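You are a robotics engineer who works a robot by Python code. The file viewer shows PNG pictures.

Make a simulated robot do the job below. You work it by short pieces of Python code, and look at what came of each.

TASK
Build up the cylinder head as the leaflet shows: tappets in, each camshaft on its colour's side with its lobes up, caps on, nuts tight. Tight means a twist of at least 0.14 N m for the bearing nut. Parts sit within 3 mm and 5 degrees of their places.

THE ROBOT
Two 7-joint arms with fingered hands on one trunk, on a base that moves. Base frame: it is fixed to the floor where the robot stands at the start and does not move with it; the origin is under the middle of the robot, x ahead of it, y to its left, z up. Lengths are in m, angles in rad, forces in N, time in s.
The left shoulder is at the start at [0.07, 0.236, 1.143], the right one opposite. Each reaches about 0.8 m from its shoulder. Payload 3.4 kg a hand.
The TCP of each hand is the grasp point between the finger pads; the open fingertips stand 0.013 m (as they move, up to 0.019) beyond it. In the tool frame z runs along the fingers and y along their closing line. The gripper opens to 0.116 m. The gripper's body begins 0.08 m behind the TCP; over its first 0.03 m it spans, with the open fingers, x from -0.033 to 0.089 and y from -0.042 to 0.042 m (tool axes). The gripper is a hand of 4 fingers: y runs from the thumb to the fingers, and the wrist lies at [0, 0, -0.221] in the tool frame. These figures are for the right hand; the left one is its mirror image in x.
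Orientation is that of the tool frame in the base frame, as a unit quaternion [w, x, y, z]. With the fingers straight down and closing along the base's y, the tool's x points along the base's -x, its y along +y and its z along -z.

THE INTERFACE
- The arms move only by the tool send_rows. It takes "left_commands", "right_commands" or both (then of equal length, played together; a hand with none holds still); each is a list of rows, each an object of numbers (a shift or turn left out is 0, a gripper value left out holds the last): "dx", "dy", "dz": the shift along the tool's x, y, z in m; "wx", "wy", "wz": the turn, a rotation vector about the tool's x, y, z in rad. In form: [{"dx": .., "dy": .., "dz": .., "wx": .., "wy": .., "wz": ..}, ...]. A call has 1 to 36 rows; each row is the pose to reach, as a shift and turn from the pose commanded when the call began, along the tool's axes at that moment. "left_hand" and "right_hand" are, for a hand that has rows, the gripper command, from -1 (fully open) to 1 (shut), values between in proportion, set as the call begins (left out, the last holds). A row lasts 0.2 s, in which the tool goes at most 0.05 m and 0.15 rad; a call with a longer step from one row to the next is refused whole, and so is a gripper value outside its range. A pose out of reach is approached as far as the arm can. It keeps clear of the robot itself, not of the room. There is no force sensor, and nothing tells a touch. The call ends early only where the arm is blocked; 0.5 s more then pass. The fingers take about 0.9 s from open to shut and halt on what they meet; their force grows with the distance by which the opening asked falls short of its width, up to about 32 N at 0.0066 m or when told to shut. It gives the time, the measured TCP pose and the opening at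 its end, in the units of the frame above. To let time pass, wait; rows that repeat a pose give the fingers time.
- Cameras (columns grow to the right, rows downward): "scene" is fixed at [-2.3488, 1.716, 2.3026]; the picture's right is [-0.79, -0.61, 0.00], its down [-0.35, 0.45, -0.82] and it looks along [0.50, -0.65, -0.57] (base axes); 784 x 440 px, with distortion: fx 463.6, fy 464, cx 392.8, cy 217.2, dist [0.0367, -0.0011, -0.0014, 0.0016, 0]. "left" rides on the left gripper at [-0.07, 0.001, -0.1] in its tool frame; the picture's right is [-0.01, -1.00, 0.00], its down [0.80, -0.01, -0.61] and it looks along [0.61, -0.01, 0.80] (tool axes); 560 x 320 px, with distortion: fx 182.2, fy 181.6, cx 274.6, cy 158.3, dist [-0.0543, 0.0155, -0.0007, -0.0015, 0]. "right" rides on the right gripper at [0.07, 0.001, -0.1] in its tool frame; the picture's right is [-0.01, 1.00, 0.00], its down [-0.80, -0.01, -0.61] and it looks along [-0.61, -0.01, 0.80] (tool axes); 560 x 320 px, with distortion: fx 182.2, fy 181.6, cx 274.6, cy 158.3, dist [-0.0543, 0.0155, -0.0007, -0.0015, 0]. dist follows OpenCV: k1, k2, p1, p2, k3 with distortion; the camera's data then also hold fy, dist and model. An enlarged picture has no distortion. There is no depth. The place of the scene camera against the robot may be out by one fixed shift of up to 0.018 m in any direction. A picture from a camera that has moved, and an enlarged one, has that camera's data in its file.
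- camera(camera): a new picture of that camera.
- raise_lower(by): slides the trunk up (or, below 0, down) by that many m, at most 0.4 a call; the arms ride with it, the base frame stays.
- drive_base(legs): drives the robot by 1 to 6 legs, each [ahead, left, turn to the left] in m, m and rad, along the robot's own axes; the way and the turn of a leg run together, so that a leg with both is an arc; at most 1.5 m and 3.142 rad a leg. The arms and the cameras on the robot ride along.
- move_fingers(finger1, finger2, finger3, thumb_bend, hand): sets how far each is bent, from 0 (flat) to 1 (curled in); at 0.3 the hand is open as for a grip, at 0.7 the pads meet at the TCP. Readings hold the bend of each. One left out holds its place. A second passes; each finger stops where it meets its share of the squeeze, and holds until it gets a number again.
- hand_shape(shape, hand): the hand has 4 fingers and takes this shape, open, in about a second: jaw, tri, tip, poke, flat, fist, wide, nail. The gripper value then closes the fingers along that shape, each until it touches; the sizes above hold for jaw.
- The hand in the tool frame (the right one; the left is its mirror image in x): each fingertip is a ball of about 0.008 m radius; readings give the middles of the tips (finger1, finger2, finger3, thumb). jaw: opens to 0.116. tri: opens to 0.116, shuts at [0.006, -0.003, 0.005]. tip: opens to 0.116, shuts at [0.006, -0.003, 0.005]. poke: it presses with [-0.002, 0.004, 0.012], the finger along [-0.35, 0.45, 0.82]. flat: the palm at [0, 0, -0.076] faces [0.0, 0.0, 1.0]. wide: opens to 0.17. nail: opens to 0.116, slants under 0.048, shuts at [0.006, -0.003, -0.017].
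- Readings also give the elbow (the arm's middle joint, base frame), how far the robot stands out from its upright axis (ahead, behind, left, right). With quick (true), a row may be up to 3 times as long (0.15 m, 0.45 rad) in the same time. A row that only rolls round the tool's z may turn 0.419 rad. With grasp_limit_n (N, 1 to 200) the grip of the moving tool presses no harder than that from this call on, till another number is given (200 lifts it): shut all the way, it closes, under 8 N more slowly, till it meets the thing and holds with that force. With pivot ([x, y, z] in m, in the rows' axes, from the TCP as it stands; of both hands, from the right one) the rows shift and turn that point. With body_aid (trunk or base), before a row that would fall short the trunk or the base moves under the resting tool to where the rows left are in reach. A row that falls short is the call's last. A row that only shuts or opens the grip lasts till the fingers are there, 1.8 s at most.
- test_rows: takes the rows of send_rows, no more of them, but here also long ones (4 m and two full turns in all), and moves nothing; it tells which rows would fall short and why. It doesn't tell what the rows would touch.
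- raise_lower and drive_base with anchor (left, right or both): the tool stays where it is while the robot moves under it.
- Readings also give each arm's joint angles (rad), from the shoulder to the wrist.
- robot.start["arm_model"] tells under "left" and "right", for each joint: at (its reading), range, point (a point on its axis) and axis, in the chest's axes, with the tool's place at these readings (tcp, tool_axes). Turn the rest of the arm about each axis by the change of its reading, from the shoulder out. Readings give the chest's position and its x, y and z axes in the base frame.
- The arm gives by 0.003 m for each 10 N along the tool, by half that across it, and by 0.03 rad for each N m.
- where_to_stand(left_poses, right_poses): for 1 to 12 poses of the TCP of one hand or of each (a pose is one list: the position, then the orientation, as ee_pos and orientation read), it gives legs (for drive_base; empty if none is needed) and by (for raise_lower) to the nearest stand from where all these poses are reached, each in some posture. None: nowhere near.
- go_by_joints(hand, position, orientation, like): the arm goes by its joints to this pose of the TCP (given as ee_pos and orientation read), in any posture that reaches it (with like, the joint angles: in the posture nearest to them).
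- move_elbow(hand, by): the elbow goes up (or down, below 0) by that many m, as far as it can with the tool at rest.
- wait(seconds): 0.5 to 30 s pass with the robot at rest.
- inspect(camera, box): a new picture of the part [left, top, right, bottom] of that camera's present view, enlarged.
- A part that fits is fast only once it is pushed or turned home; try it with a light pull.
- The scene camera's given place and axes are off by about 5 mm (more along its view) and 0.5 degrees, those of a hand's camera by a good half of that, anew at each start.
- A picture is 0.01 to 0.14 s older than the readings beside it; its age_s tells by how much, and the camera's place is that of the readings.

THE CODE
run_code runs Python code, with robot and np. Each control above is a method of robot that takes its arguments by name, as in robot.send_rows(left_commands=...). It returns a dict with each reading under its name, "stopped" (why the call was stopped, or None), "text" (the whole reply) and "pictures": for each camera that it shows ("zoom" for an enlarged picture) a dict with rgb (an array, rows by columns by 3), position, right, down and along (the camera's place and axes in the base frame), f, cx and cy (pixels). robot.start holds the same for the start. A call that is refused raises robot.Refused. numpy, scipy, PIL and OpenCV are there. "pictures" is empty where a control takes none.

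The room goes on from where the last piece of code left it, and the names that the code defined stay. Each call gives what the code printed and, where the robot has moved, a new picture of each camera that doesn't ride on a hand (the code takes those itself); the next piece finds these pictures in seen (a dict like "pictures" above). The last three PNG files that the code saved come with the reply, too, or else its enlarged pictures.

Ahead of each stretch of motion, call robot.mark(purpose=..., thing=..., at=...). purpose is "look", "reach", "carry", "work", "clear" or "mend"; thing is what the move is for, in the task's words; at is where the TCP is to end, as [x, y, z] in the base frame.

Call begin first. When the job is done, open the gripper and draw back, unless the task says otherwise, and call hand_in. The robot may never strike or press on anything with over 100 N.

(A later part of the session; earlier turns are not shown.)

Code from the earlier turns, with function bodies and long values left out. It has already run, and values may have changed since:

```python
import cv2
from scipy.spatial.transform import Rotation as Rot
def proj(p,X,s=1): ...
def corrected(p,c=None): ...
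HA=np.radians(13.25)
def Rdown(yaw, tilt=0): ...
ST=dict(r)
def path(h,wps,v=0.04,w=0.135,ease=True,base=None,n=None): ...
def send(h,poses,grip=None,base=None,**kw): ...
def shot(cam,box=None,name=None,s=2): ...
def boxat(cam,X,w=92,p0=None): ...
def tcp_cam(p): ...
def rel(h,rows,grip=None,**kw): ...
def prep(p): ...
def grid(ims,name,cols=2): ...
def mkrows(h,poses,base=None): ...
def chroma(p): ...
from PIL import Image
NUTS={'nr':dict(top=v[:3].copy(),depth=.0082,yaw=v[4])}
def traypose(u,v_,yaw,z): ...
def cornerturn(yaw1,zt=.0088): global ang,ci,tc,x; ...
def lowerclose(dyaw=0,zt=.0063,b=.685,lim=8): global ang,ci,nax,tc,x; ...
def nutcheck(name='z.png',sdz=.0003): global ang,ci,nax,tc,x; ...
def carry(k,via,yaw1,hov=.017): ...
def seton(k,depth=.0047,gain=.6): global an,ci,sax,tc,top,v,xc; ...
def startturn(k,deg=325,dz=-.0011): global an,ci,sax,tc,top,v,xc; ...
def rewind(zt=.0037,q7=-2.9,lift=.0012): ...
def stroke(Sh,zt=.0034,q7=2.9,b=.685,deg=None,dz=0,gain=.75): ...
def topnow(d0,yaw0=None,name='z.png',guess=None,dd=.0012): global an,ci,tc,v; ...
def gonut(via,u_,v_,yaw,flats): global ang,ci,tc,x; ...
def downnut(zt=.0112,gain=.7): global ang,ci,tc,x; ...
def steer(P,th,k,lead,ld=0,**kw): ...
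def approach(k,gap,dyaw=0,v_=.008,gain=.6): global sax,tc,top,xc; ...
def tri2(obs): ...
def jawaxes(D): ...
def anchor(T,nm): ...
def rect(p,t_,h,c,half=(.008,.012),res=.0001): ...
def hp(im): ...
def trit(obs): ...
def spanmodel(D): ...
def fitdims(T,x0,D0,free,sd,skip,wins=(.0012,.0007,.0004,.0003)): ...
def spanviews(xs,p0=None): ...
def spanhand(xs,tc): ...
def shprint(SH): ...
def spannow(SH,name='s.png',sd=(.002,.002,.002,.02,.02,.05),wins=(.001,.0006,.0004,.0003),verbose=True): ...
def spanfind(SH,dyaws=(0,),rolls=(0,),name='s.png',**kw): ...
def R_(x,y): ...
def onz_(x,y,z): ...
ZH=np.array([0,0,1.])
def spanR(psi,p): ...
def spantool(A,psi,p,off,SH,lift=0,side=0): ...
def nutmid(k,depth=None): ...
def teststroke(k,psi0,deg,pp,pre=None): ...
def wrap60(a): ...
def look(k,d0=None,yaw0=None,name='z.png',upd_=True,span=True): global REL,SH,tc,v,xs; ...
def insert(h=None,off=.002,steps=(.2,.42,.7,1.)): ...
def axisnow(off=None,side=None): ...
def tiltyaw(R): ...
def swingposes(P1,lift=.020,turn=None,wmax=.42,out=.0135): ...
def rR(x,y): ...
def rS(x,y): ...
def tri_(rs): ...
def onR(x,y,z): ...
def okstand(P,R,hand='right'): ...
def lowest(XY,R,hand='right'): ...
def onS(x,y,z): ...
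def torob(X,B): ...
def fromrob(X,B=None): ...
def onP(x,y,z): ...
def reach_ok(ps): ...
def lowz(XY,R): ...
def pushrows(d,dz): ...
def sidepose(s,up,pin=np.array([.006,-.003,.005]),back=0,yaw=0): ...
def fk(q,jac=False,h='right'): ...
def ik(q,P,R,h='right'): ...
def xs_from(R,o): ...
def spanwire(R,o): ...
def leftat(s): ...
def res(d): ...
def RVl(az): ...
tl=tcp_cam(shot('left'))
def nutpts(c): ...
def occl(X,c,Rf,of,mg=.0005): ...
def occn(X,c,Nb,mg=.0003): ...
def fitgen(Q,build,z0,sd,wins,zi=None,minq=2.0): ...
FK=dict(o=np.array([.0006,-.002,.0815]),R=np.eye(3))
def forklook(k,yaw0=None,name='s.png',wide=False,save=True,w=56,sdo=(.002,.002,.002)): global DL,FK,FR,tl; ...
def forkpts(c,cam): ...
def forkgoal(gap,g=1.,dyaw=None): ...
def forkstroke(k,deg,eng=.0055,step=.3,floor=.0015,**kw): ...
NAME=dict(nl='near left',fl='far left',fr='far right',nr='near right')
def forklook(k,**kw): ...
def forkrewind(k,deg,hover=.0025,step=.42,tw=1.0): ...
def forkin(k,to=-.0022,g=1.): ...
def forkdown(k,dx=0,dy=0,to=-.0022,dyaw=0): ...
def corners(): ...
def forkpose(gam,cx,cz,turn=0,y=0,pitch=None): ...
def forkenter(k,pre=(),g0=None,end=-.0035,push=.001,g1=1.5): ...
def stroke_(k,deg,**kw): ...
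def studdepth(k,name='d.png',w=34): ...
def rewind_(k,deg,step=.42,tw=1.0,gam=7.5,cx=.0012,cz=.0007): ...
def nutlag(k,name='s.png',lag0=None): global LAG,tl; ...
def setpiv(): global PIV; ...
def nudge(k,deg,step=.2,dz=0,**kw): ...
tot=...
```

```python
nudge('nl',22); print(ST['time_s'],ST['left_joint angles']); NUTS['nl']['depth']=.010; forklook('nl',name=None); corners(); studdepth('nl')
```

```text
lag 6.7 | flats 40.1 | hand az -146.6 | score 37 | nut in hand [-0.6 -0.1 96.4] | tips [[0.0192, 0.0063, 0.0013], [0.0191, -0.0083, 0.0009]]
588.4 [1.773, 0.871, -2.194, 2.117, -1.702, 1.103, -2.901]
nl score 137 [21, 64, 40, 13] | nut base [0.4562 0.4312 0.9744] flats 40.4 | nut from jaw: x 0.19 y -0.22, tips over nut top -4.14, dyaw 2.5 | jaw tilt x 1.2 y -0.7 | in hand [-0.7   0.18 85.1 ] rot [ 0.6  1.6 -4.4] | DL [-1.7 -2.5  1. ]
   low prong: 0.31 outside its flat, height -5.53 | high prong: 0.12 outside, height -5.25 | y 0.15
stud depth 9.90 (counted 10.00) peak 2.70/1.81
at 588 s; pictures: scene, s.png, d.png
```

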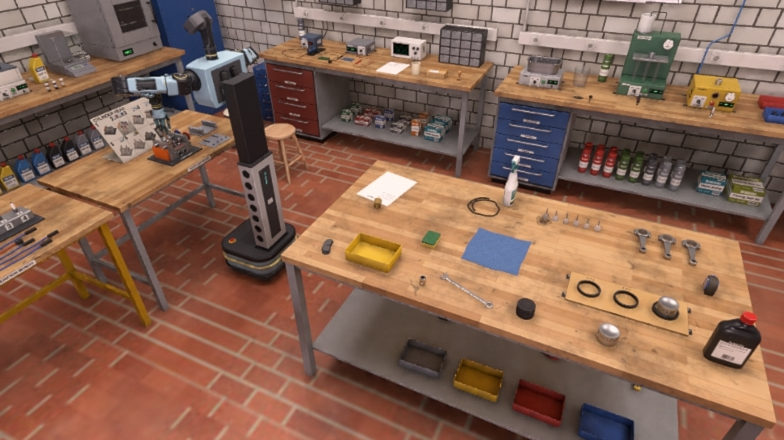

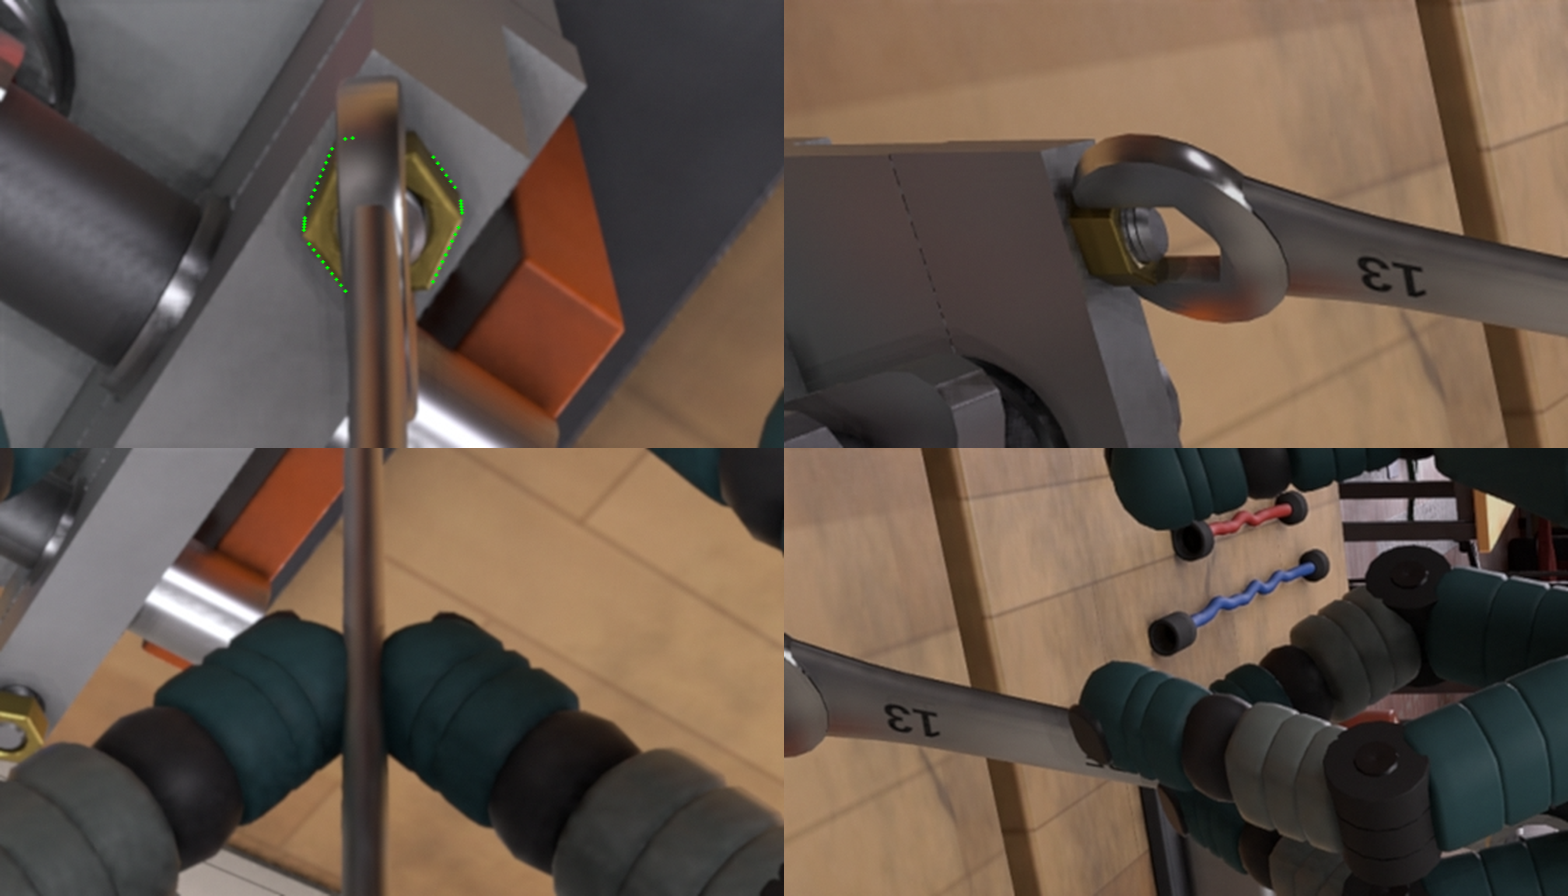

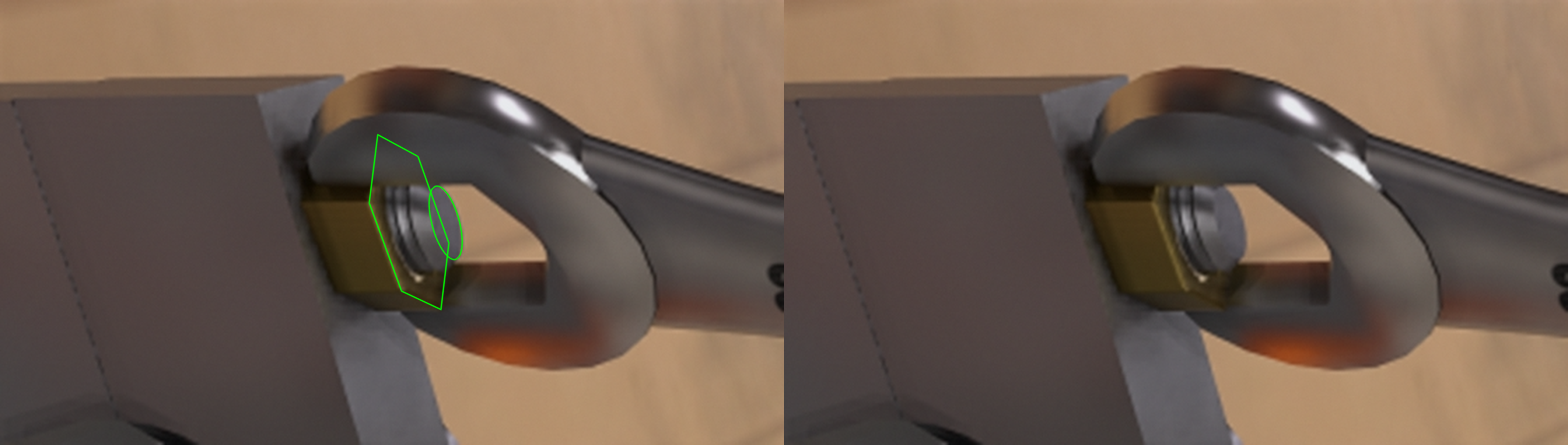

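```python
def leanpose(k,az,lean,side,up=0):
    "hand at camera azimuth az (table deg), leaning by lean deg toward azimuth az+90*side"
    C=NUTS[k]['top']+[0,0,-.006+up]; R=RVl(az); d=HA+np.radians(az+90*side); R=Rot.from_rotvec(np.cross(ZH,[np.cos(d),np.sin(d),0])*np.radians(lean)).as_matrix()@R
    return C-R@[0,0,.092],R
for k in ('nl','fl','fr','nr'):
    for lean in (45,):
        out=[]
        for la in range(210,-31,-20):
            ps=[leanpose(k,-140,0,1,.03),leanpose(k,-60,0,1,.03),leanpose(k,min(la-90,40),0,1,.03),leanpose(k,la-90,0,1),leanpose(k,la-90,lean/2,1),leanpose(k,la-90,lean,1)]
            t=robot.test_rows(left_commands=mkrows('left',ps,tl))['text']; q=np.array(ST['left_joint angles'])
            for P in path('left',ps,base=fk(q,h='left')): q=ik(q,*P,h='left')
            out.append('%d:%s(q4 %.1f q5 %.1f q6 %.1f)'%(la,'ok' if 'every row' in t else 'NO',q[3],q[4],q[5]))
        print(k,lean,' '.join(out))
```

```text
nl 45 210:ok(q4 2.3 q5 -2.6 q6 1.9) 190:NO(q4 2.5 q5 -3.1 q6 1.7) 170:NO(q4 2.5 q5 -3.5 q6 1.2) 150:ok(q4 2.4 q5 -3.5 q6 0.5) 130:ok(q4 2.3 q5 -1.9 q6 0.2) 110:ok(q4 2.0 q5 -0.9 q6 0.5) 90:ok(q4 1.7 q5 -0.7 q6 0.8) 70:ok(q4 1.5 q5 -0.7 q6 1.1) 50:ok(q4 1.1 q5 -0.8 q6 1.4) 30:ok(q4 0.8 q5 -0.8 q6 1.6) 10:ok(q4 0.5 q5 -0.9 q6 1.8) -10:ok(q4 0.4 q5 -1.0 q6 1.9) -30:ok(q4 0.6 q5 -1.2 q6 1.9)
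fl 45 210:NO(q4 2.0 q5 -2.2 q6 1.2) 190:NO(q4 2.2 q5 -2.8 q6 1.3) 170:NO(q4 2.2 q5 -3.2 q6 0.9) 150:NO(q4 2.1 q5 -3.1 q6 0.4) 130:NO(q4 1.9 q5 -1.2 q6 0.2) 110:NO(q4 1.6 q5 -0.7 q6 0.6) 90:NO(q4 1.2 q5 -0.6 q6 1.1) 70:NO(q4 0.4 q5 -0.6 q6 1.6) 50:NO(q4 24.9 q5 2.9 q6 -2.0) 30:NO(q4 -114.6 q5 -18.2 q6 42.5) 10:NO(q4 2.4 q5 1.6 q6 52.6) -10:NO(q4 -64.1 q5 29.5 q6 15.4) -30:NO(q4 27.4 q5 -4.4 q6 -1.9)
fr 45 210:ok(q4 1.7 q5 -1.7 q6 1.0) 190:ok(q4 1.9 q5 -2.3 q6 1.1) 170:ok(q4 2.1 q5 -2.8 q6 1.1) 150:NO(q4 2.1 q5 -3.1 q6 0.8) 130:ok(q4 2.0 q5 -2.7 q6 0.3) 110:ok(q4 1.7 q5 -1.1 q6 0.4) 90:ok(q4 1.3 q5 -0.8 q6 0.8) 70:ok(q4 0.8 q5 -0.8 q6 1.3) 50:NO(q4 -9.9 q5 -3.3 q6 6.5) 30:NO(q4 -65.3 q5 36.7 q6 64.3) 10:NO(q4 -37.5 q5 -1.3 q6 -2.2) -10:NO(q4 19.7 q5 -17.2 q6 8.3) -30:NO(q4 -81.3 q5 -9.5 q6 -16.6)
nr 45 210:ok(q4 1.9 q5 -2.1 q6 1.7) 190:ok(q4 2.2 q5 -2.5 q6 1.7) 170:ok(q4 2.4 q5 -3.0 q6 1.6) 150:NO(q4 2.5 q5 -3.4 q6 1.1) 130:ok(q4 2.4 q5 -3.2 q6 0.5) 110:ok(q4 2.2 q5 -2.0 q6 0.2) 90:ok(q4 1.9 q5 -1.0 q6 0.6) 70:ok(q4 1.6 q5 -0.9 q6 0.9) 50:ok(q4 1.3 q5 -0.9 q6 1.3) 30:ok(q4 0.9 q5 -0.9 q6 1.6) 10:ok(q4 -0.4 q5 5.7 q6 2.1) -10:NO(q4 9.1 q5 -7.4 q6 28.4) -30:NO(q4 -63.5 q5 -2.7 q6 -10.9)
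at 588 s; pictures: scene
```

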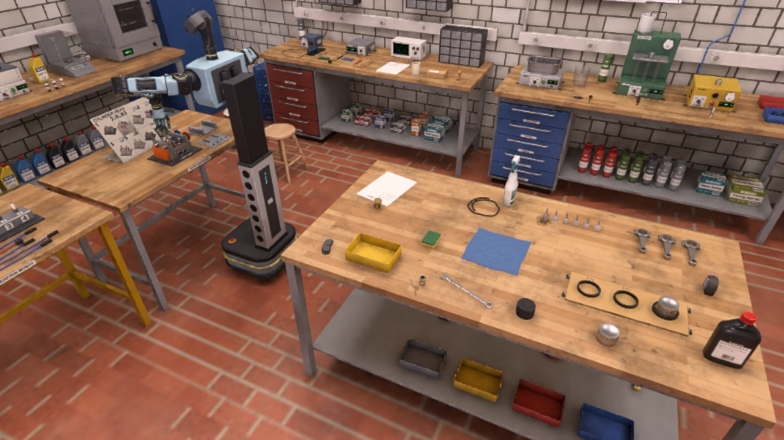

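```python
C=rewind_('nl',180,cx=.002,cz=.0016,tw=2.5)
```

```text
low prong: 0.31 outside its flat, height -5.53 | high prong: 0.12 outside, height -5.25 | y 0.15
t 591.5 [1.682, 0.956, -2.054, 2.051, -1.597, 1.166, 0.148] [[0.0192, 0.0063, 0.0013], [0.0191, -0.0083, 0.0009]]
nl score 133 [18, 88, 6, 21] | nut base [0.4562 0.4309 0.9747] flats 43.6 | nut from jaw: x 1.72 y 1.70, tips over nut top 4.53, dyaw 4.2 | jaw tilt x 7.8 y -0.9 | in hand [ 0.28 -0.89 85.63] rot [ 0.5  2.2 -1.6] | DL [-0.5 -2.5  1. ]
   low prong: 1.05 outside its flat, height 2.37 | high prong: -0.77 outside, height 4.21 | y -1.85
at 591 s; pictures: scene, s.png
```

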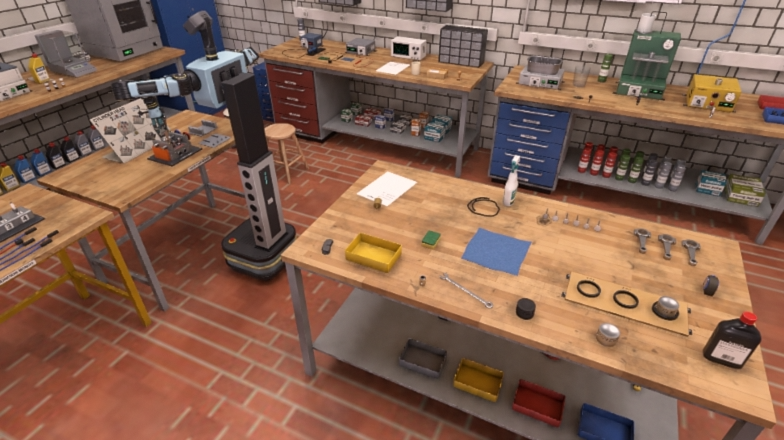

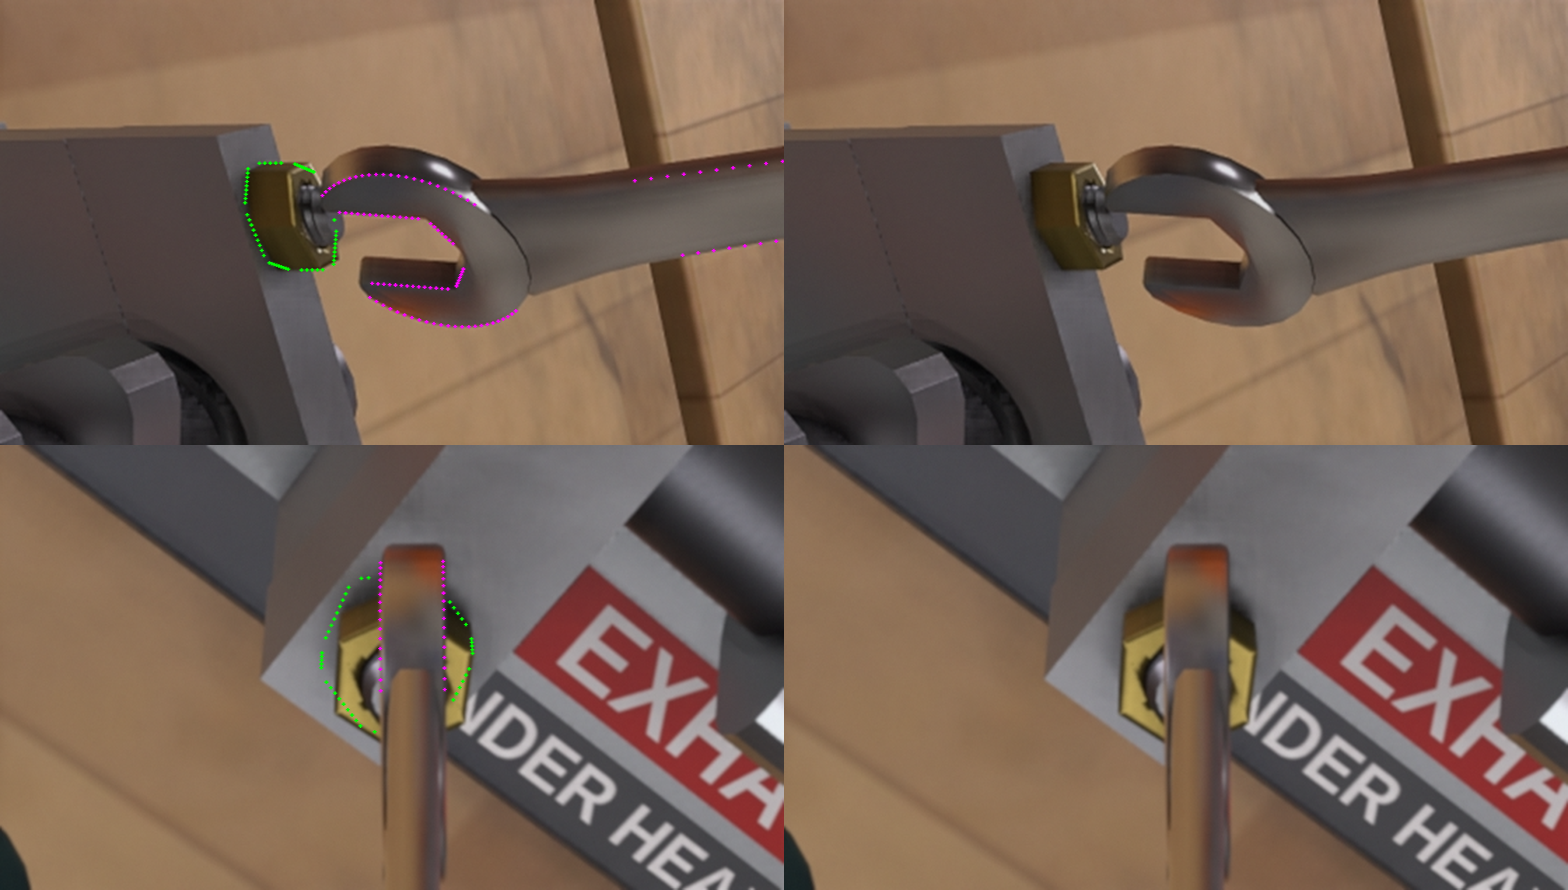

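```python
y0=NUTS['nl']['yaw']
for d in (24,32): forklook('nl',yaw0=y0+np.radians(d),save=False,name=None)
forklook('nl',yaw0=y0+np.radians(28)); corners(); studdepth('nl')
```

```text
nl score 188 [42, 87, 38, 20] | nut base [0.4561 0.4303 0.9752] flats 3.7 | nut from jaw: x 2.35 y 1.16, tips over nut top 4.02, dyaw 24.3 | jaw tilt x 8.0 y -1.0 | in hand [ 1.2  -0.9  86.39] rot [ 0.6  2.3 -1.6] | DL [-1.  -3.5  0.5]
nl score 185 [42, 87, 37, 19] | nut base [0.4561 0.4304 0.9751] flats 3.8 | nut from jaw: x 2.31 y 1.21, tips over nut top 4.04, dyaw 24.5 | jaw tilt x 8.1 y -1.2 | in hand [ 1.15 -0.94 86.18] rot [ 0.7  2.5 -1.5] | DL [-1.  -3.6  0.7]
nl score 188 [42, 87, 38, 21] | nut base [0.4561 0.4303 0.9751] flats 3.8 | nut from jaw: x 2.35 y 1.16, tips over nut top 4.02, dyaw 24.4 | jaw tilt x 8.0 y -1.0 | in hand [ 1.22 -0.9  86.46] rot [ 0.6  2.3 -1.6] | DL [-1.1 -3.6  0.4]
   low prong: 0.56 outside its flat, height 1.85 | high prong: -1.44 outside, height 3.71 | y -1.83
stud depth 6.50 (counted 10.00) peak 2.12/1.59
at 591 s; pictures: s.png, d.png
```

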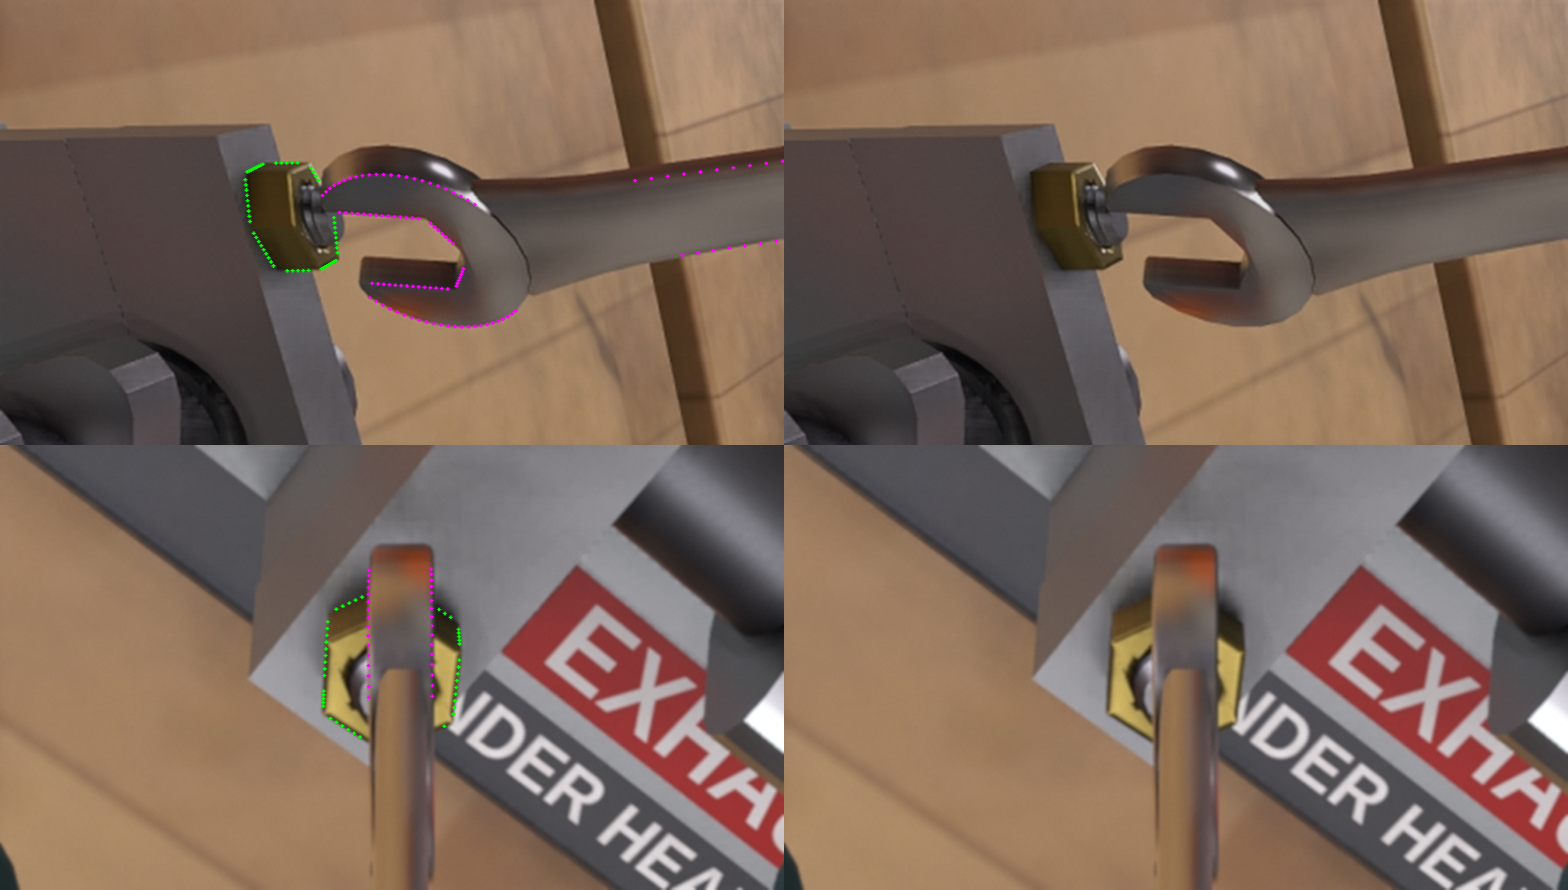

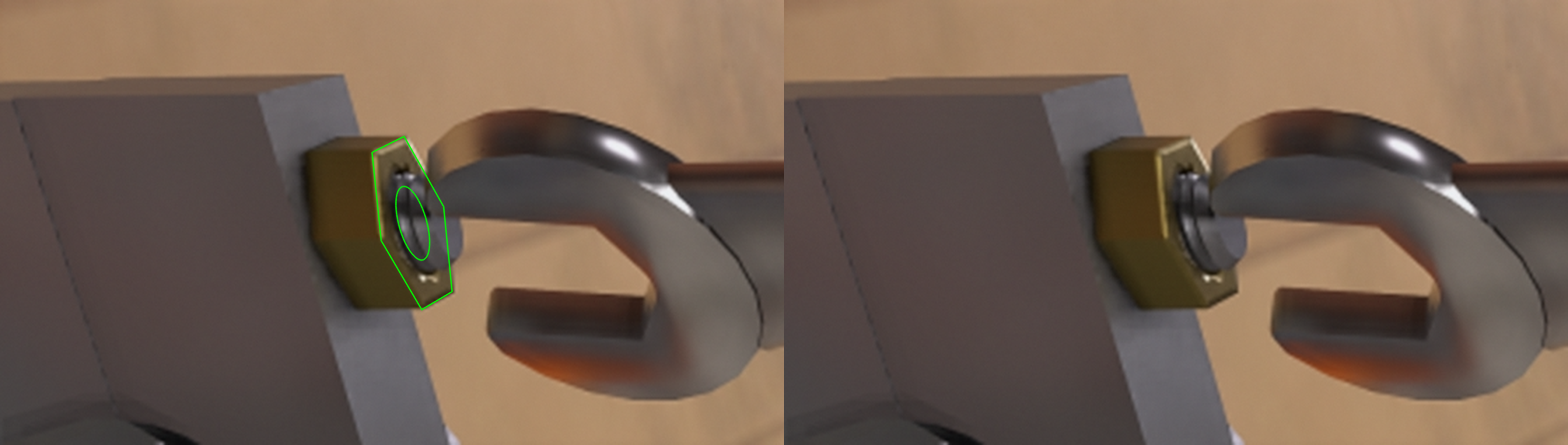

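```python
NUTS['nl']['depth']=.00975
def hoverto(k,turn,cx=.0016,cz=.0016,gam=7.5,zs=.0035):
    tip=FR['o']+FR['Rf']@[0,0,.01095]; th=tl[1].T@(tip-tl[0]); E=forkpose(gam,cx,zs,turn=turn); a=np.radians(FR['dyaw']+turn); C=corners()/1e3
    t0=tip+ZH*max(0,zs-C[:,2].min()); t1=E[0]+E[1]@th; w0,y0=tiltyaw(tl[1]); w1,y1=tiltyaw(E[1]); dy=a+((y1-y0-a+np.pi)%(2*np.pi)-np.pi)
    n=int(np.ceil(abs(dy)/.33+1.3)); wt=np.ones(n); wt[0]=.3; wt[-1]=.35; ps=[(tl[0]+t0-tip,tl[1])]
    for s in np.cumsum(wt)/wt.sum(): R=Rot.from_rotvec(w0+(w1-w0)*s).as_matrix()@Rdown(y0+dy*s); ps.append((t0+(t1-t0)*s-R@th,R))
    ps+=[forkpose(gam,cx,z,turn=turn) for z in ((zs+cz)/2,cz)]
    robot.mark(purpose='work',thing='bearing nut (%s)'%NAME[k],at=[float(a) for a in ps[-1][0]])
    send('left',ps,base=tl,quick=True); print('t',ST['time_s'],ST['left_joint angles']); forklook(k); return corners()
C=hoverto('nl',60)
```

```text
low prong: 0.56 outside its flat, height 1.85 | high prong: -1.44 outside, height 3.71 | y -1.83
t 593.9 [1.625, 1.061, -2.03, 2.222, -1.833, 1.138, 1.761]
nl score 175 [38, 82, 38, 17] | nut base [0.4562 0.4309 0.9748] flats 3.5 | nut from jaw: x 1.82 y -1.60, tips over nut top 3.33, dyaw 0.3 | jaw tilt x 7.1 y -0.9 | in hand [ 1.43 -0.75 86.  ] rot [ 0.7  1.8 -1. ] | DL [-0.9 -3.7  1.2]
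   low prong: 1.39 outside its flat, height 1.26 | high prong: -1.05 outside, height 2.91 | y 1.52
at 594 s; pictures: scene, s.png
```

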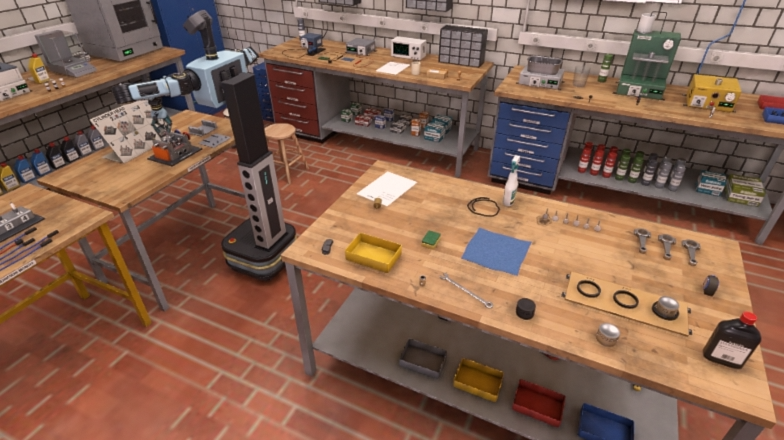

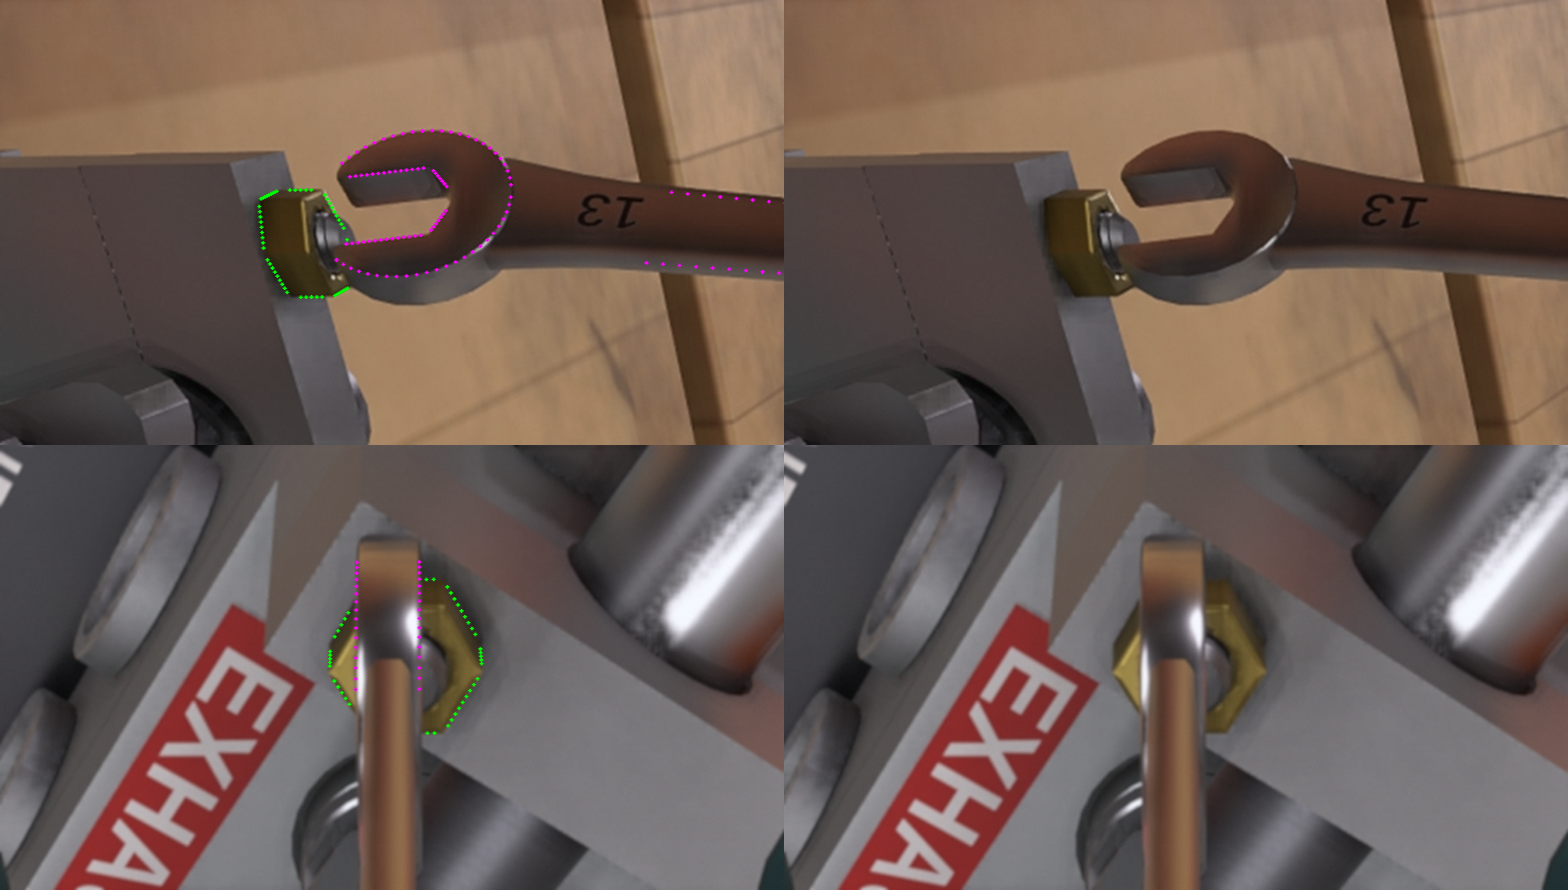

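```python
def enter(k,end=-.0042):
    C=corners()/1e3; cx=-C[0,0]-.00648; cz=C[0,2]; pre=[]
    if cx<.0005 and cz<.001: pre+=[(7.4,max(cx,0),.0014)]
    if cx<.0005: pre+=[(7.4,.0013,.0012)]
    pre+=[(7.5,.0013,min(cz-.0008,.0002) if cx>=.0005 else .0002),(7.5,.0012,-.0008)]
    forkenter(k,pre=pre,g0=7.5,end=end,g1=float(np.clip(np.degrees(Rot.from_matrix(FK['R']).as_rotvec()[1]),0,2))); return FR['gap']<-.001
ok=enter('nl')
if ok:
    setpiv(); PIV[1]=(PIV[1]+FK['o'][1])/2; tot=0
    robot.mark(purpose='work',thing='bearing nut (near left)',at=[float(a) for a in tl[0]])
    for d in (100,25,25,25):
        lg=nudge('nl',d,step=.3,dz=.0008 if tot==0 else 0); tot+=d
        if lg>9.5: break
    print(tot,ST['time_s'],ST['left_joint angles'])
```

```text
low prong: 1.39 outside its flat, height 1.26 | high prong: -1.05 outside, height 2.91 | y 1.52
t 596.4
nl score 152 [22, 67, 42, 22] | nut base [0.4561 0.4314 0.9747] flats 3.1 | nut from jaw: x -0.11 y 0.01, tips over nut top -2.40, dyaw -0.8 | jaw tilt x 0.9 y -0.5 | in hand [ 1.9  -0.77 85.69] rot [ 0.5  0.8 -1.1] | DL [-0.1 -4.5  2.2]
   low prong: 0.03 outside its flat, height -3.75 | high prong: 0.41 outside, height -3.55 | y -0.05
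lag 4.9 | flats 27.8 | hand az 22.9 | score 36 | nut in hand [ 2.3  0.8 99.1] | tips [[0.0192, 0.0063, 0.0013], [0.0191, -0.0083, 0.0009]]
lag 3.3 | flats 0.7 | hand az -2.6 | score 15 | nut in hand [ 1.2 -0.1 99.3] | tips [[0.0192, 0.0063, 0.0013], [0.0191, -0.0083, 0.0009]]
lag 4.3 | flats 36.7 | hand az -27.6 | score 44 | nut in hand [ 3.9 -0.5 99.6] | tips [[0.0192, 0.0063, 0.0013], [0.0191, -0.0083, 0.0009]]
lag 4.6 | flats 12.4 | hand az -52.2 | score 39 | nut in hand [ 3.2 -0.2 98.9] | tips [[0.0192, 0.0063, 0.0013], [0.0191, -0.0083, 0.0009]]
175 601.6 [1.716, 0.867, -2.149, 2.101, -1.731, 1.126, -1.244]
at 602 s; pictures: scene, s.png
```

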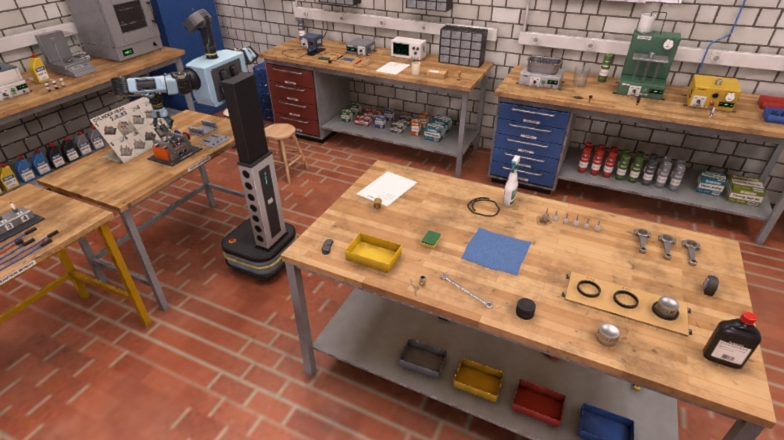

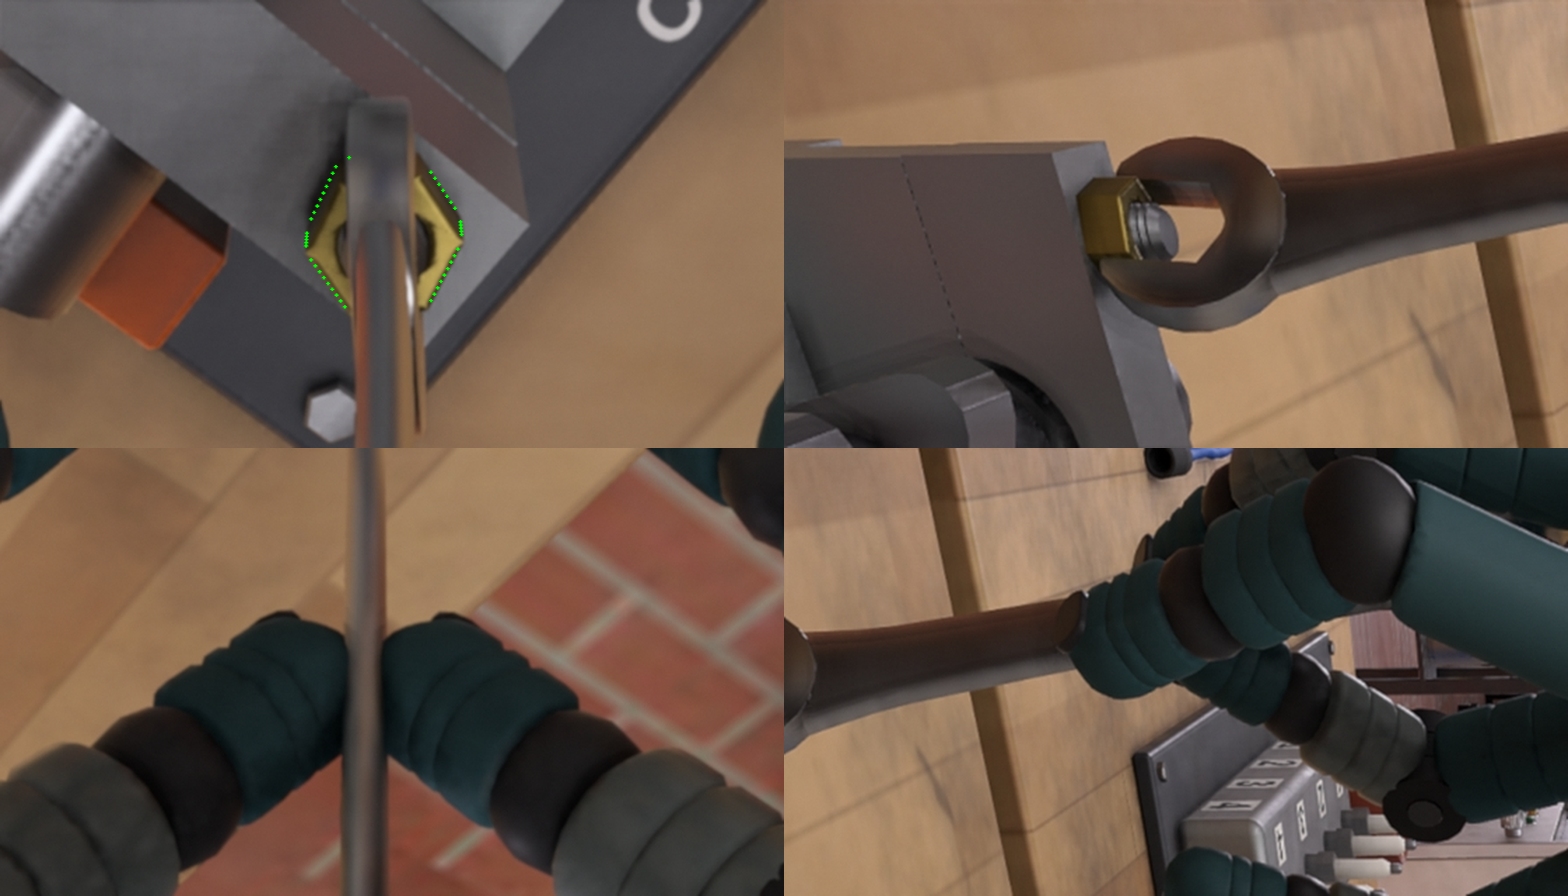

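```python
NUTS['nl']['depth']=.0102; forklook('nl',name=None); corners(); studdepth('nl',w=24)
```

```text
nl score 159 [25, 71, 39, 25] | nut base [0.4562 0.4315 0.974 ] flats 12.0 | nut from jaw: x 0.43 y 0.32, tips over nut top -3.72, dyaw 0.6 | jaw tilt x 1.4 y -1.1 | in hand [ 2.73 -0.47 86.53] rot [ 0.9  1.1 -3.6] | DL [-0.7 -3.   0.8]
   low prong: 0.52 outside its flat, height -5.14 | high prong: -0.09 outside, height -4.81 | y -0.42
stud depth 10.20 (counted 10.20) peak 3.35/1.85
at 602 s; pictures: d.png
```

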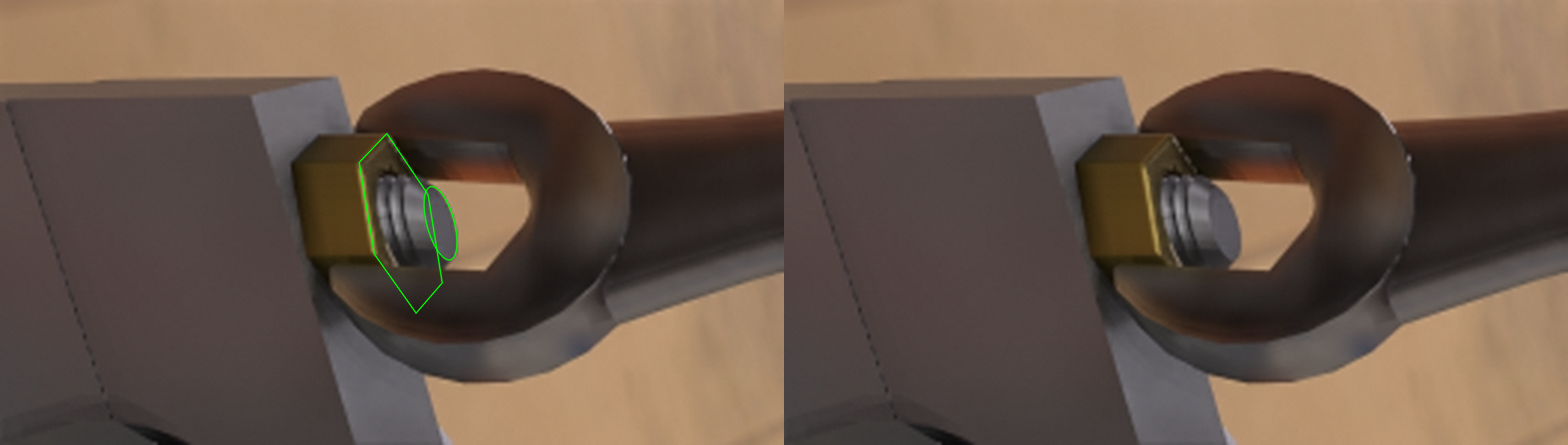

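```python
setpiv(); tot=0
for d in (25,25,25,20):
    lg=nudge('nl',d,step=.3); tot+=d
    if lg>9: break
print(tot,ST['time_s'],ST['left_joint angles'])
```

```text
lag 6.5 | flats 49.0 | hand az -77.5 | score 40 | nut in hand [ 2.9 -0.1 99.2] | tips [[0.0192, 0.0063, 0.0013], [0.0191, -0.0083, 0.0009]]
lag 11.5 | flats 29.0 | hand az -102.6 | score 30 | nut in hand [ 3.6 -0.1 99.5] | tips [[0.0192, 0.0063, 0.0013], [0.0191, -0.0083, 0.0009]]
50 603.7 [1.726, 0.859, -2.173, 2.108, -1.74, 1.105, -2.107]
at 604 s; pictures: scene, s.png
```

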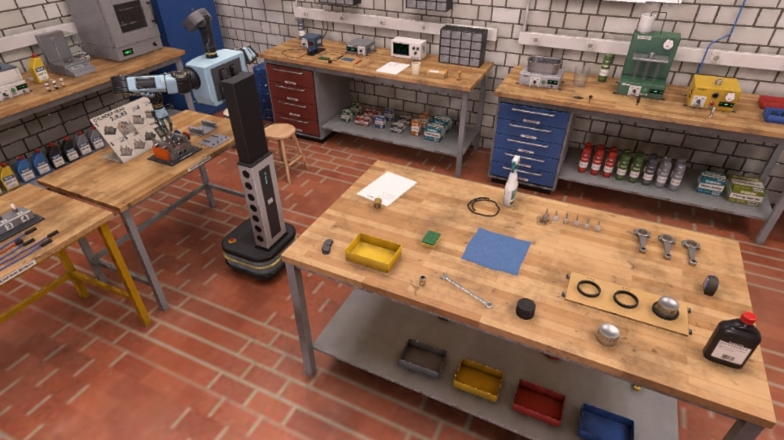

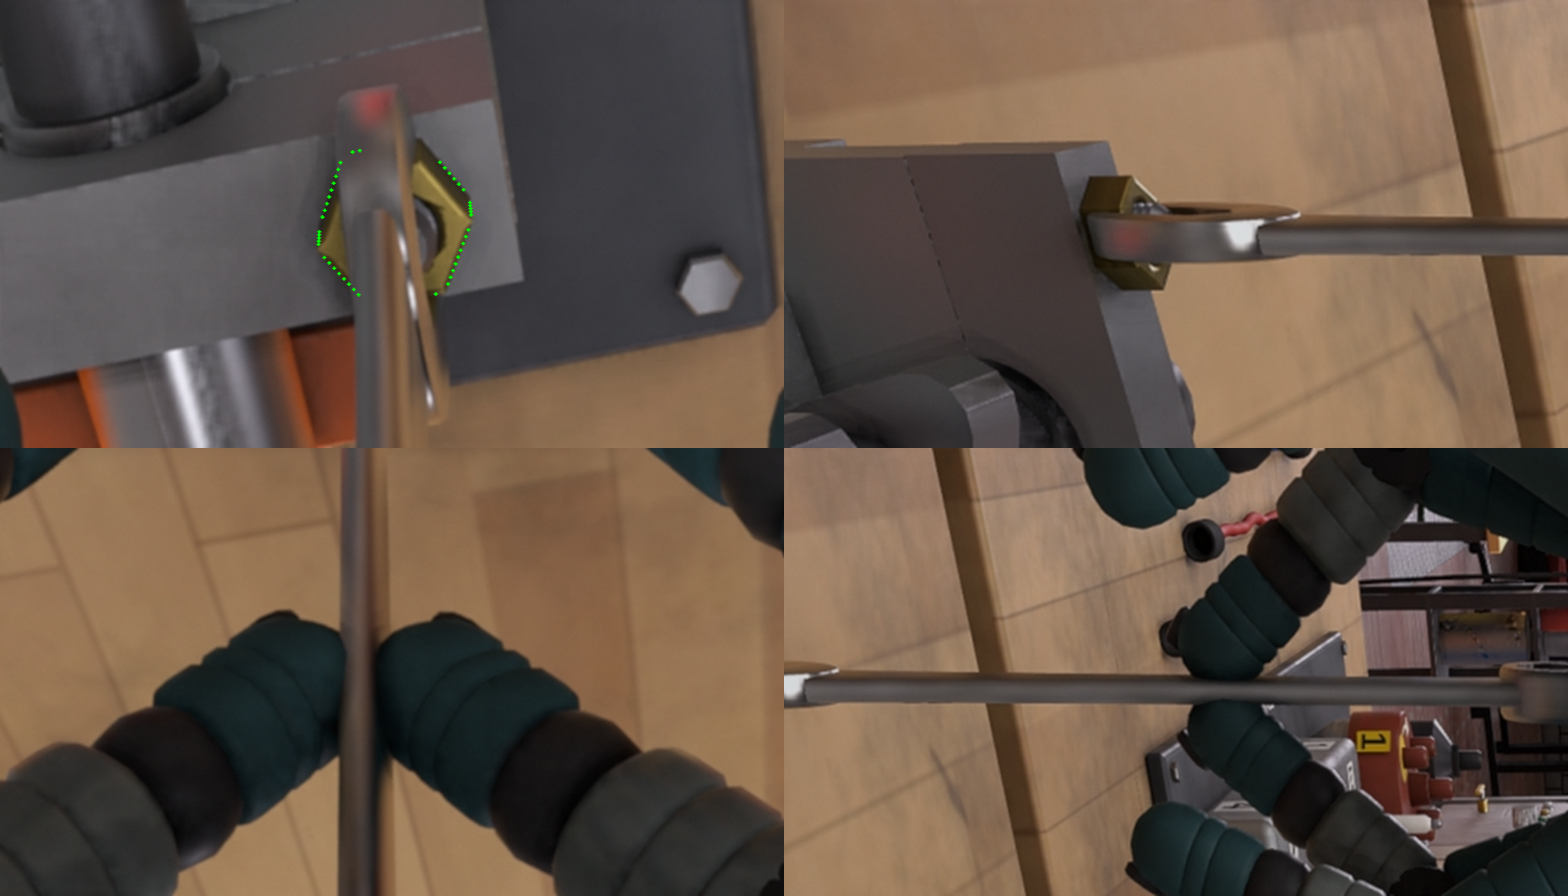

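```python
nudge('nl',12,step=.1); print(ST['time_s'],ST['left_joint angles'])
```

```text
lag 14.9 | flats 20.7 | hand az -114.2 | score 26 | nut in hand [ 3.5  0.7 99.2] | tips [[0.0192, 0.0063, 0.0013], [0.0191, -0.0083, 0.0009]]
604.8 [1.73, 0.859, -2.178, 2.11, -1.738, 1.103, -2.311]
at 605 s; pictures: scene, s.png
```

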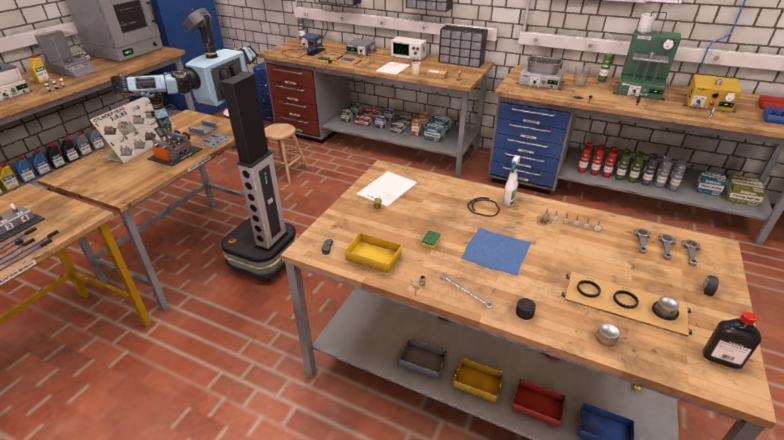

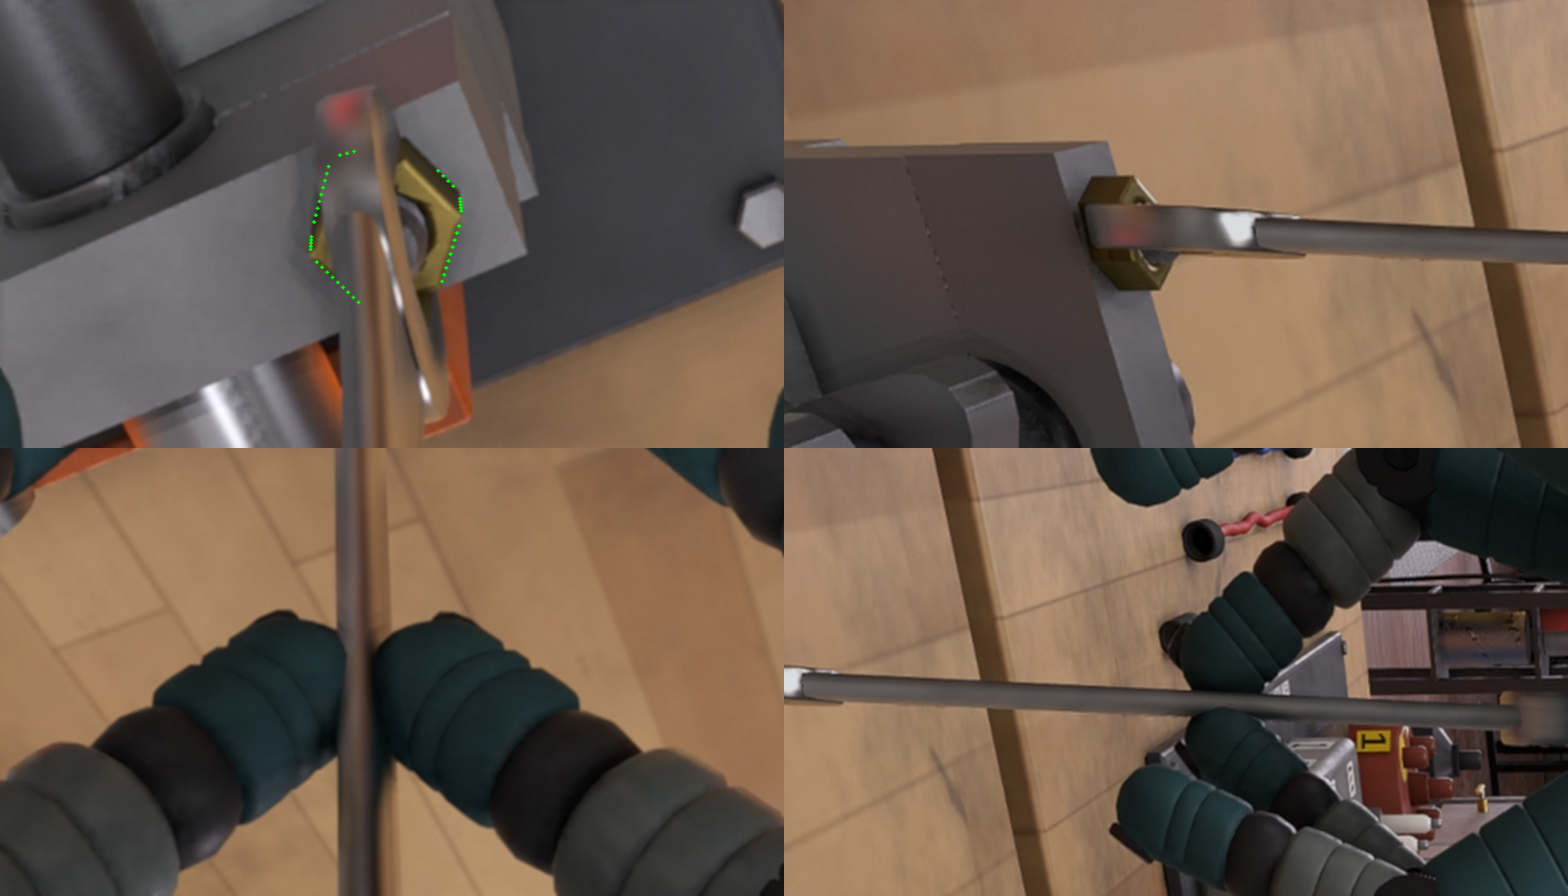

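```python
PIV[1]=.0005
rel('left',[(0,-.0012*s,0,0,0,np.radians(21)*s) for s in (.3,.6,.85,1)],pivot=[float(a) for a in PIV],quick=True); nutlag('nl'); print(ST['time_s'],ST['left_joint angles'])
```

```text
lag 27.0 | flats 11.5 | hand az -135.5 | score 14 | nut in hand [ 3.4  1.1 99.1] | tips [[0.0189, 0.0079, 0.0017], [0.0191, -0.0083, 0.0009]]
606.4 [1.737, 0.862, -2.187, 2.119, -1.744, 1.1, -2.677]
at 606 s; pictures: scene, s.png
```

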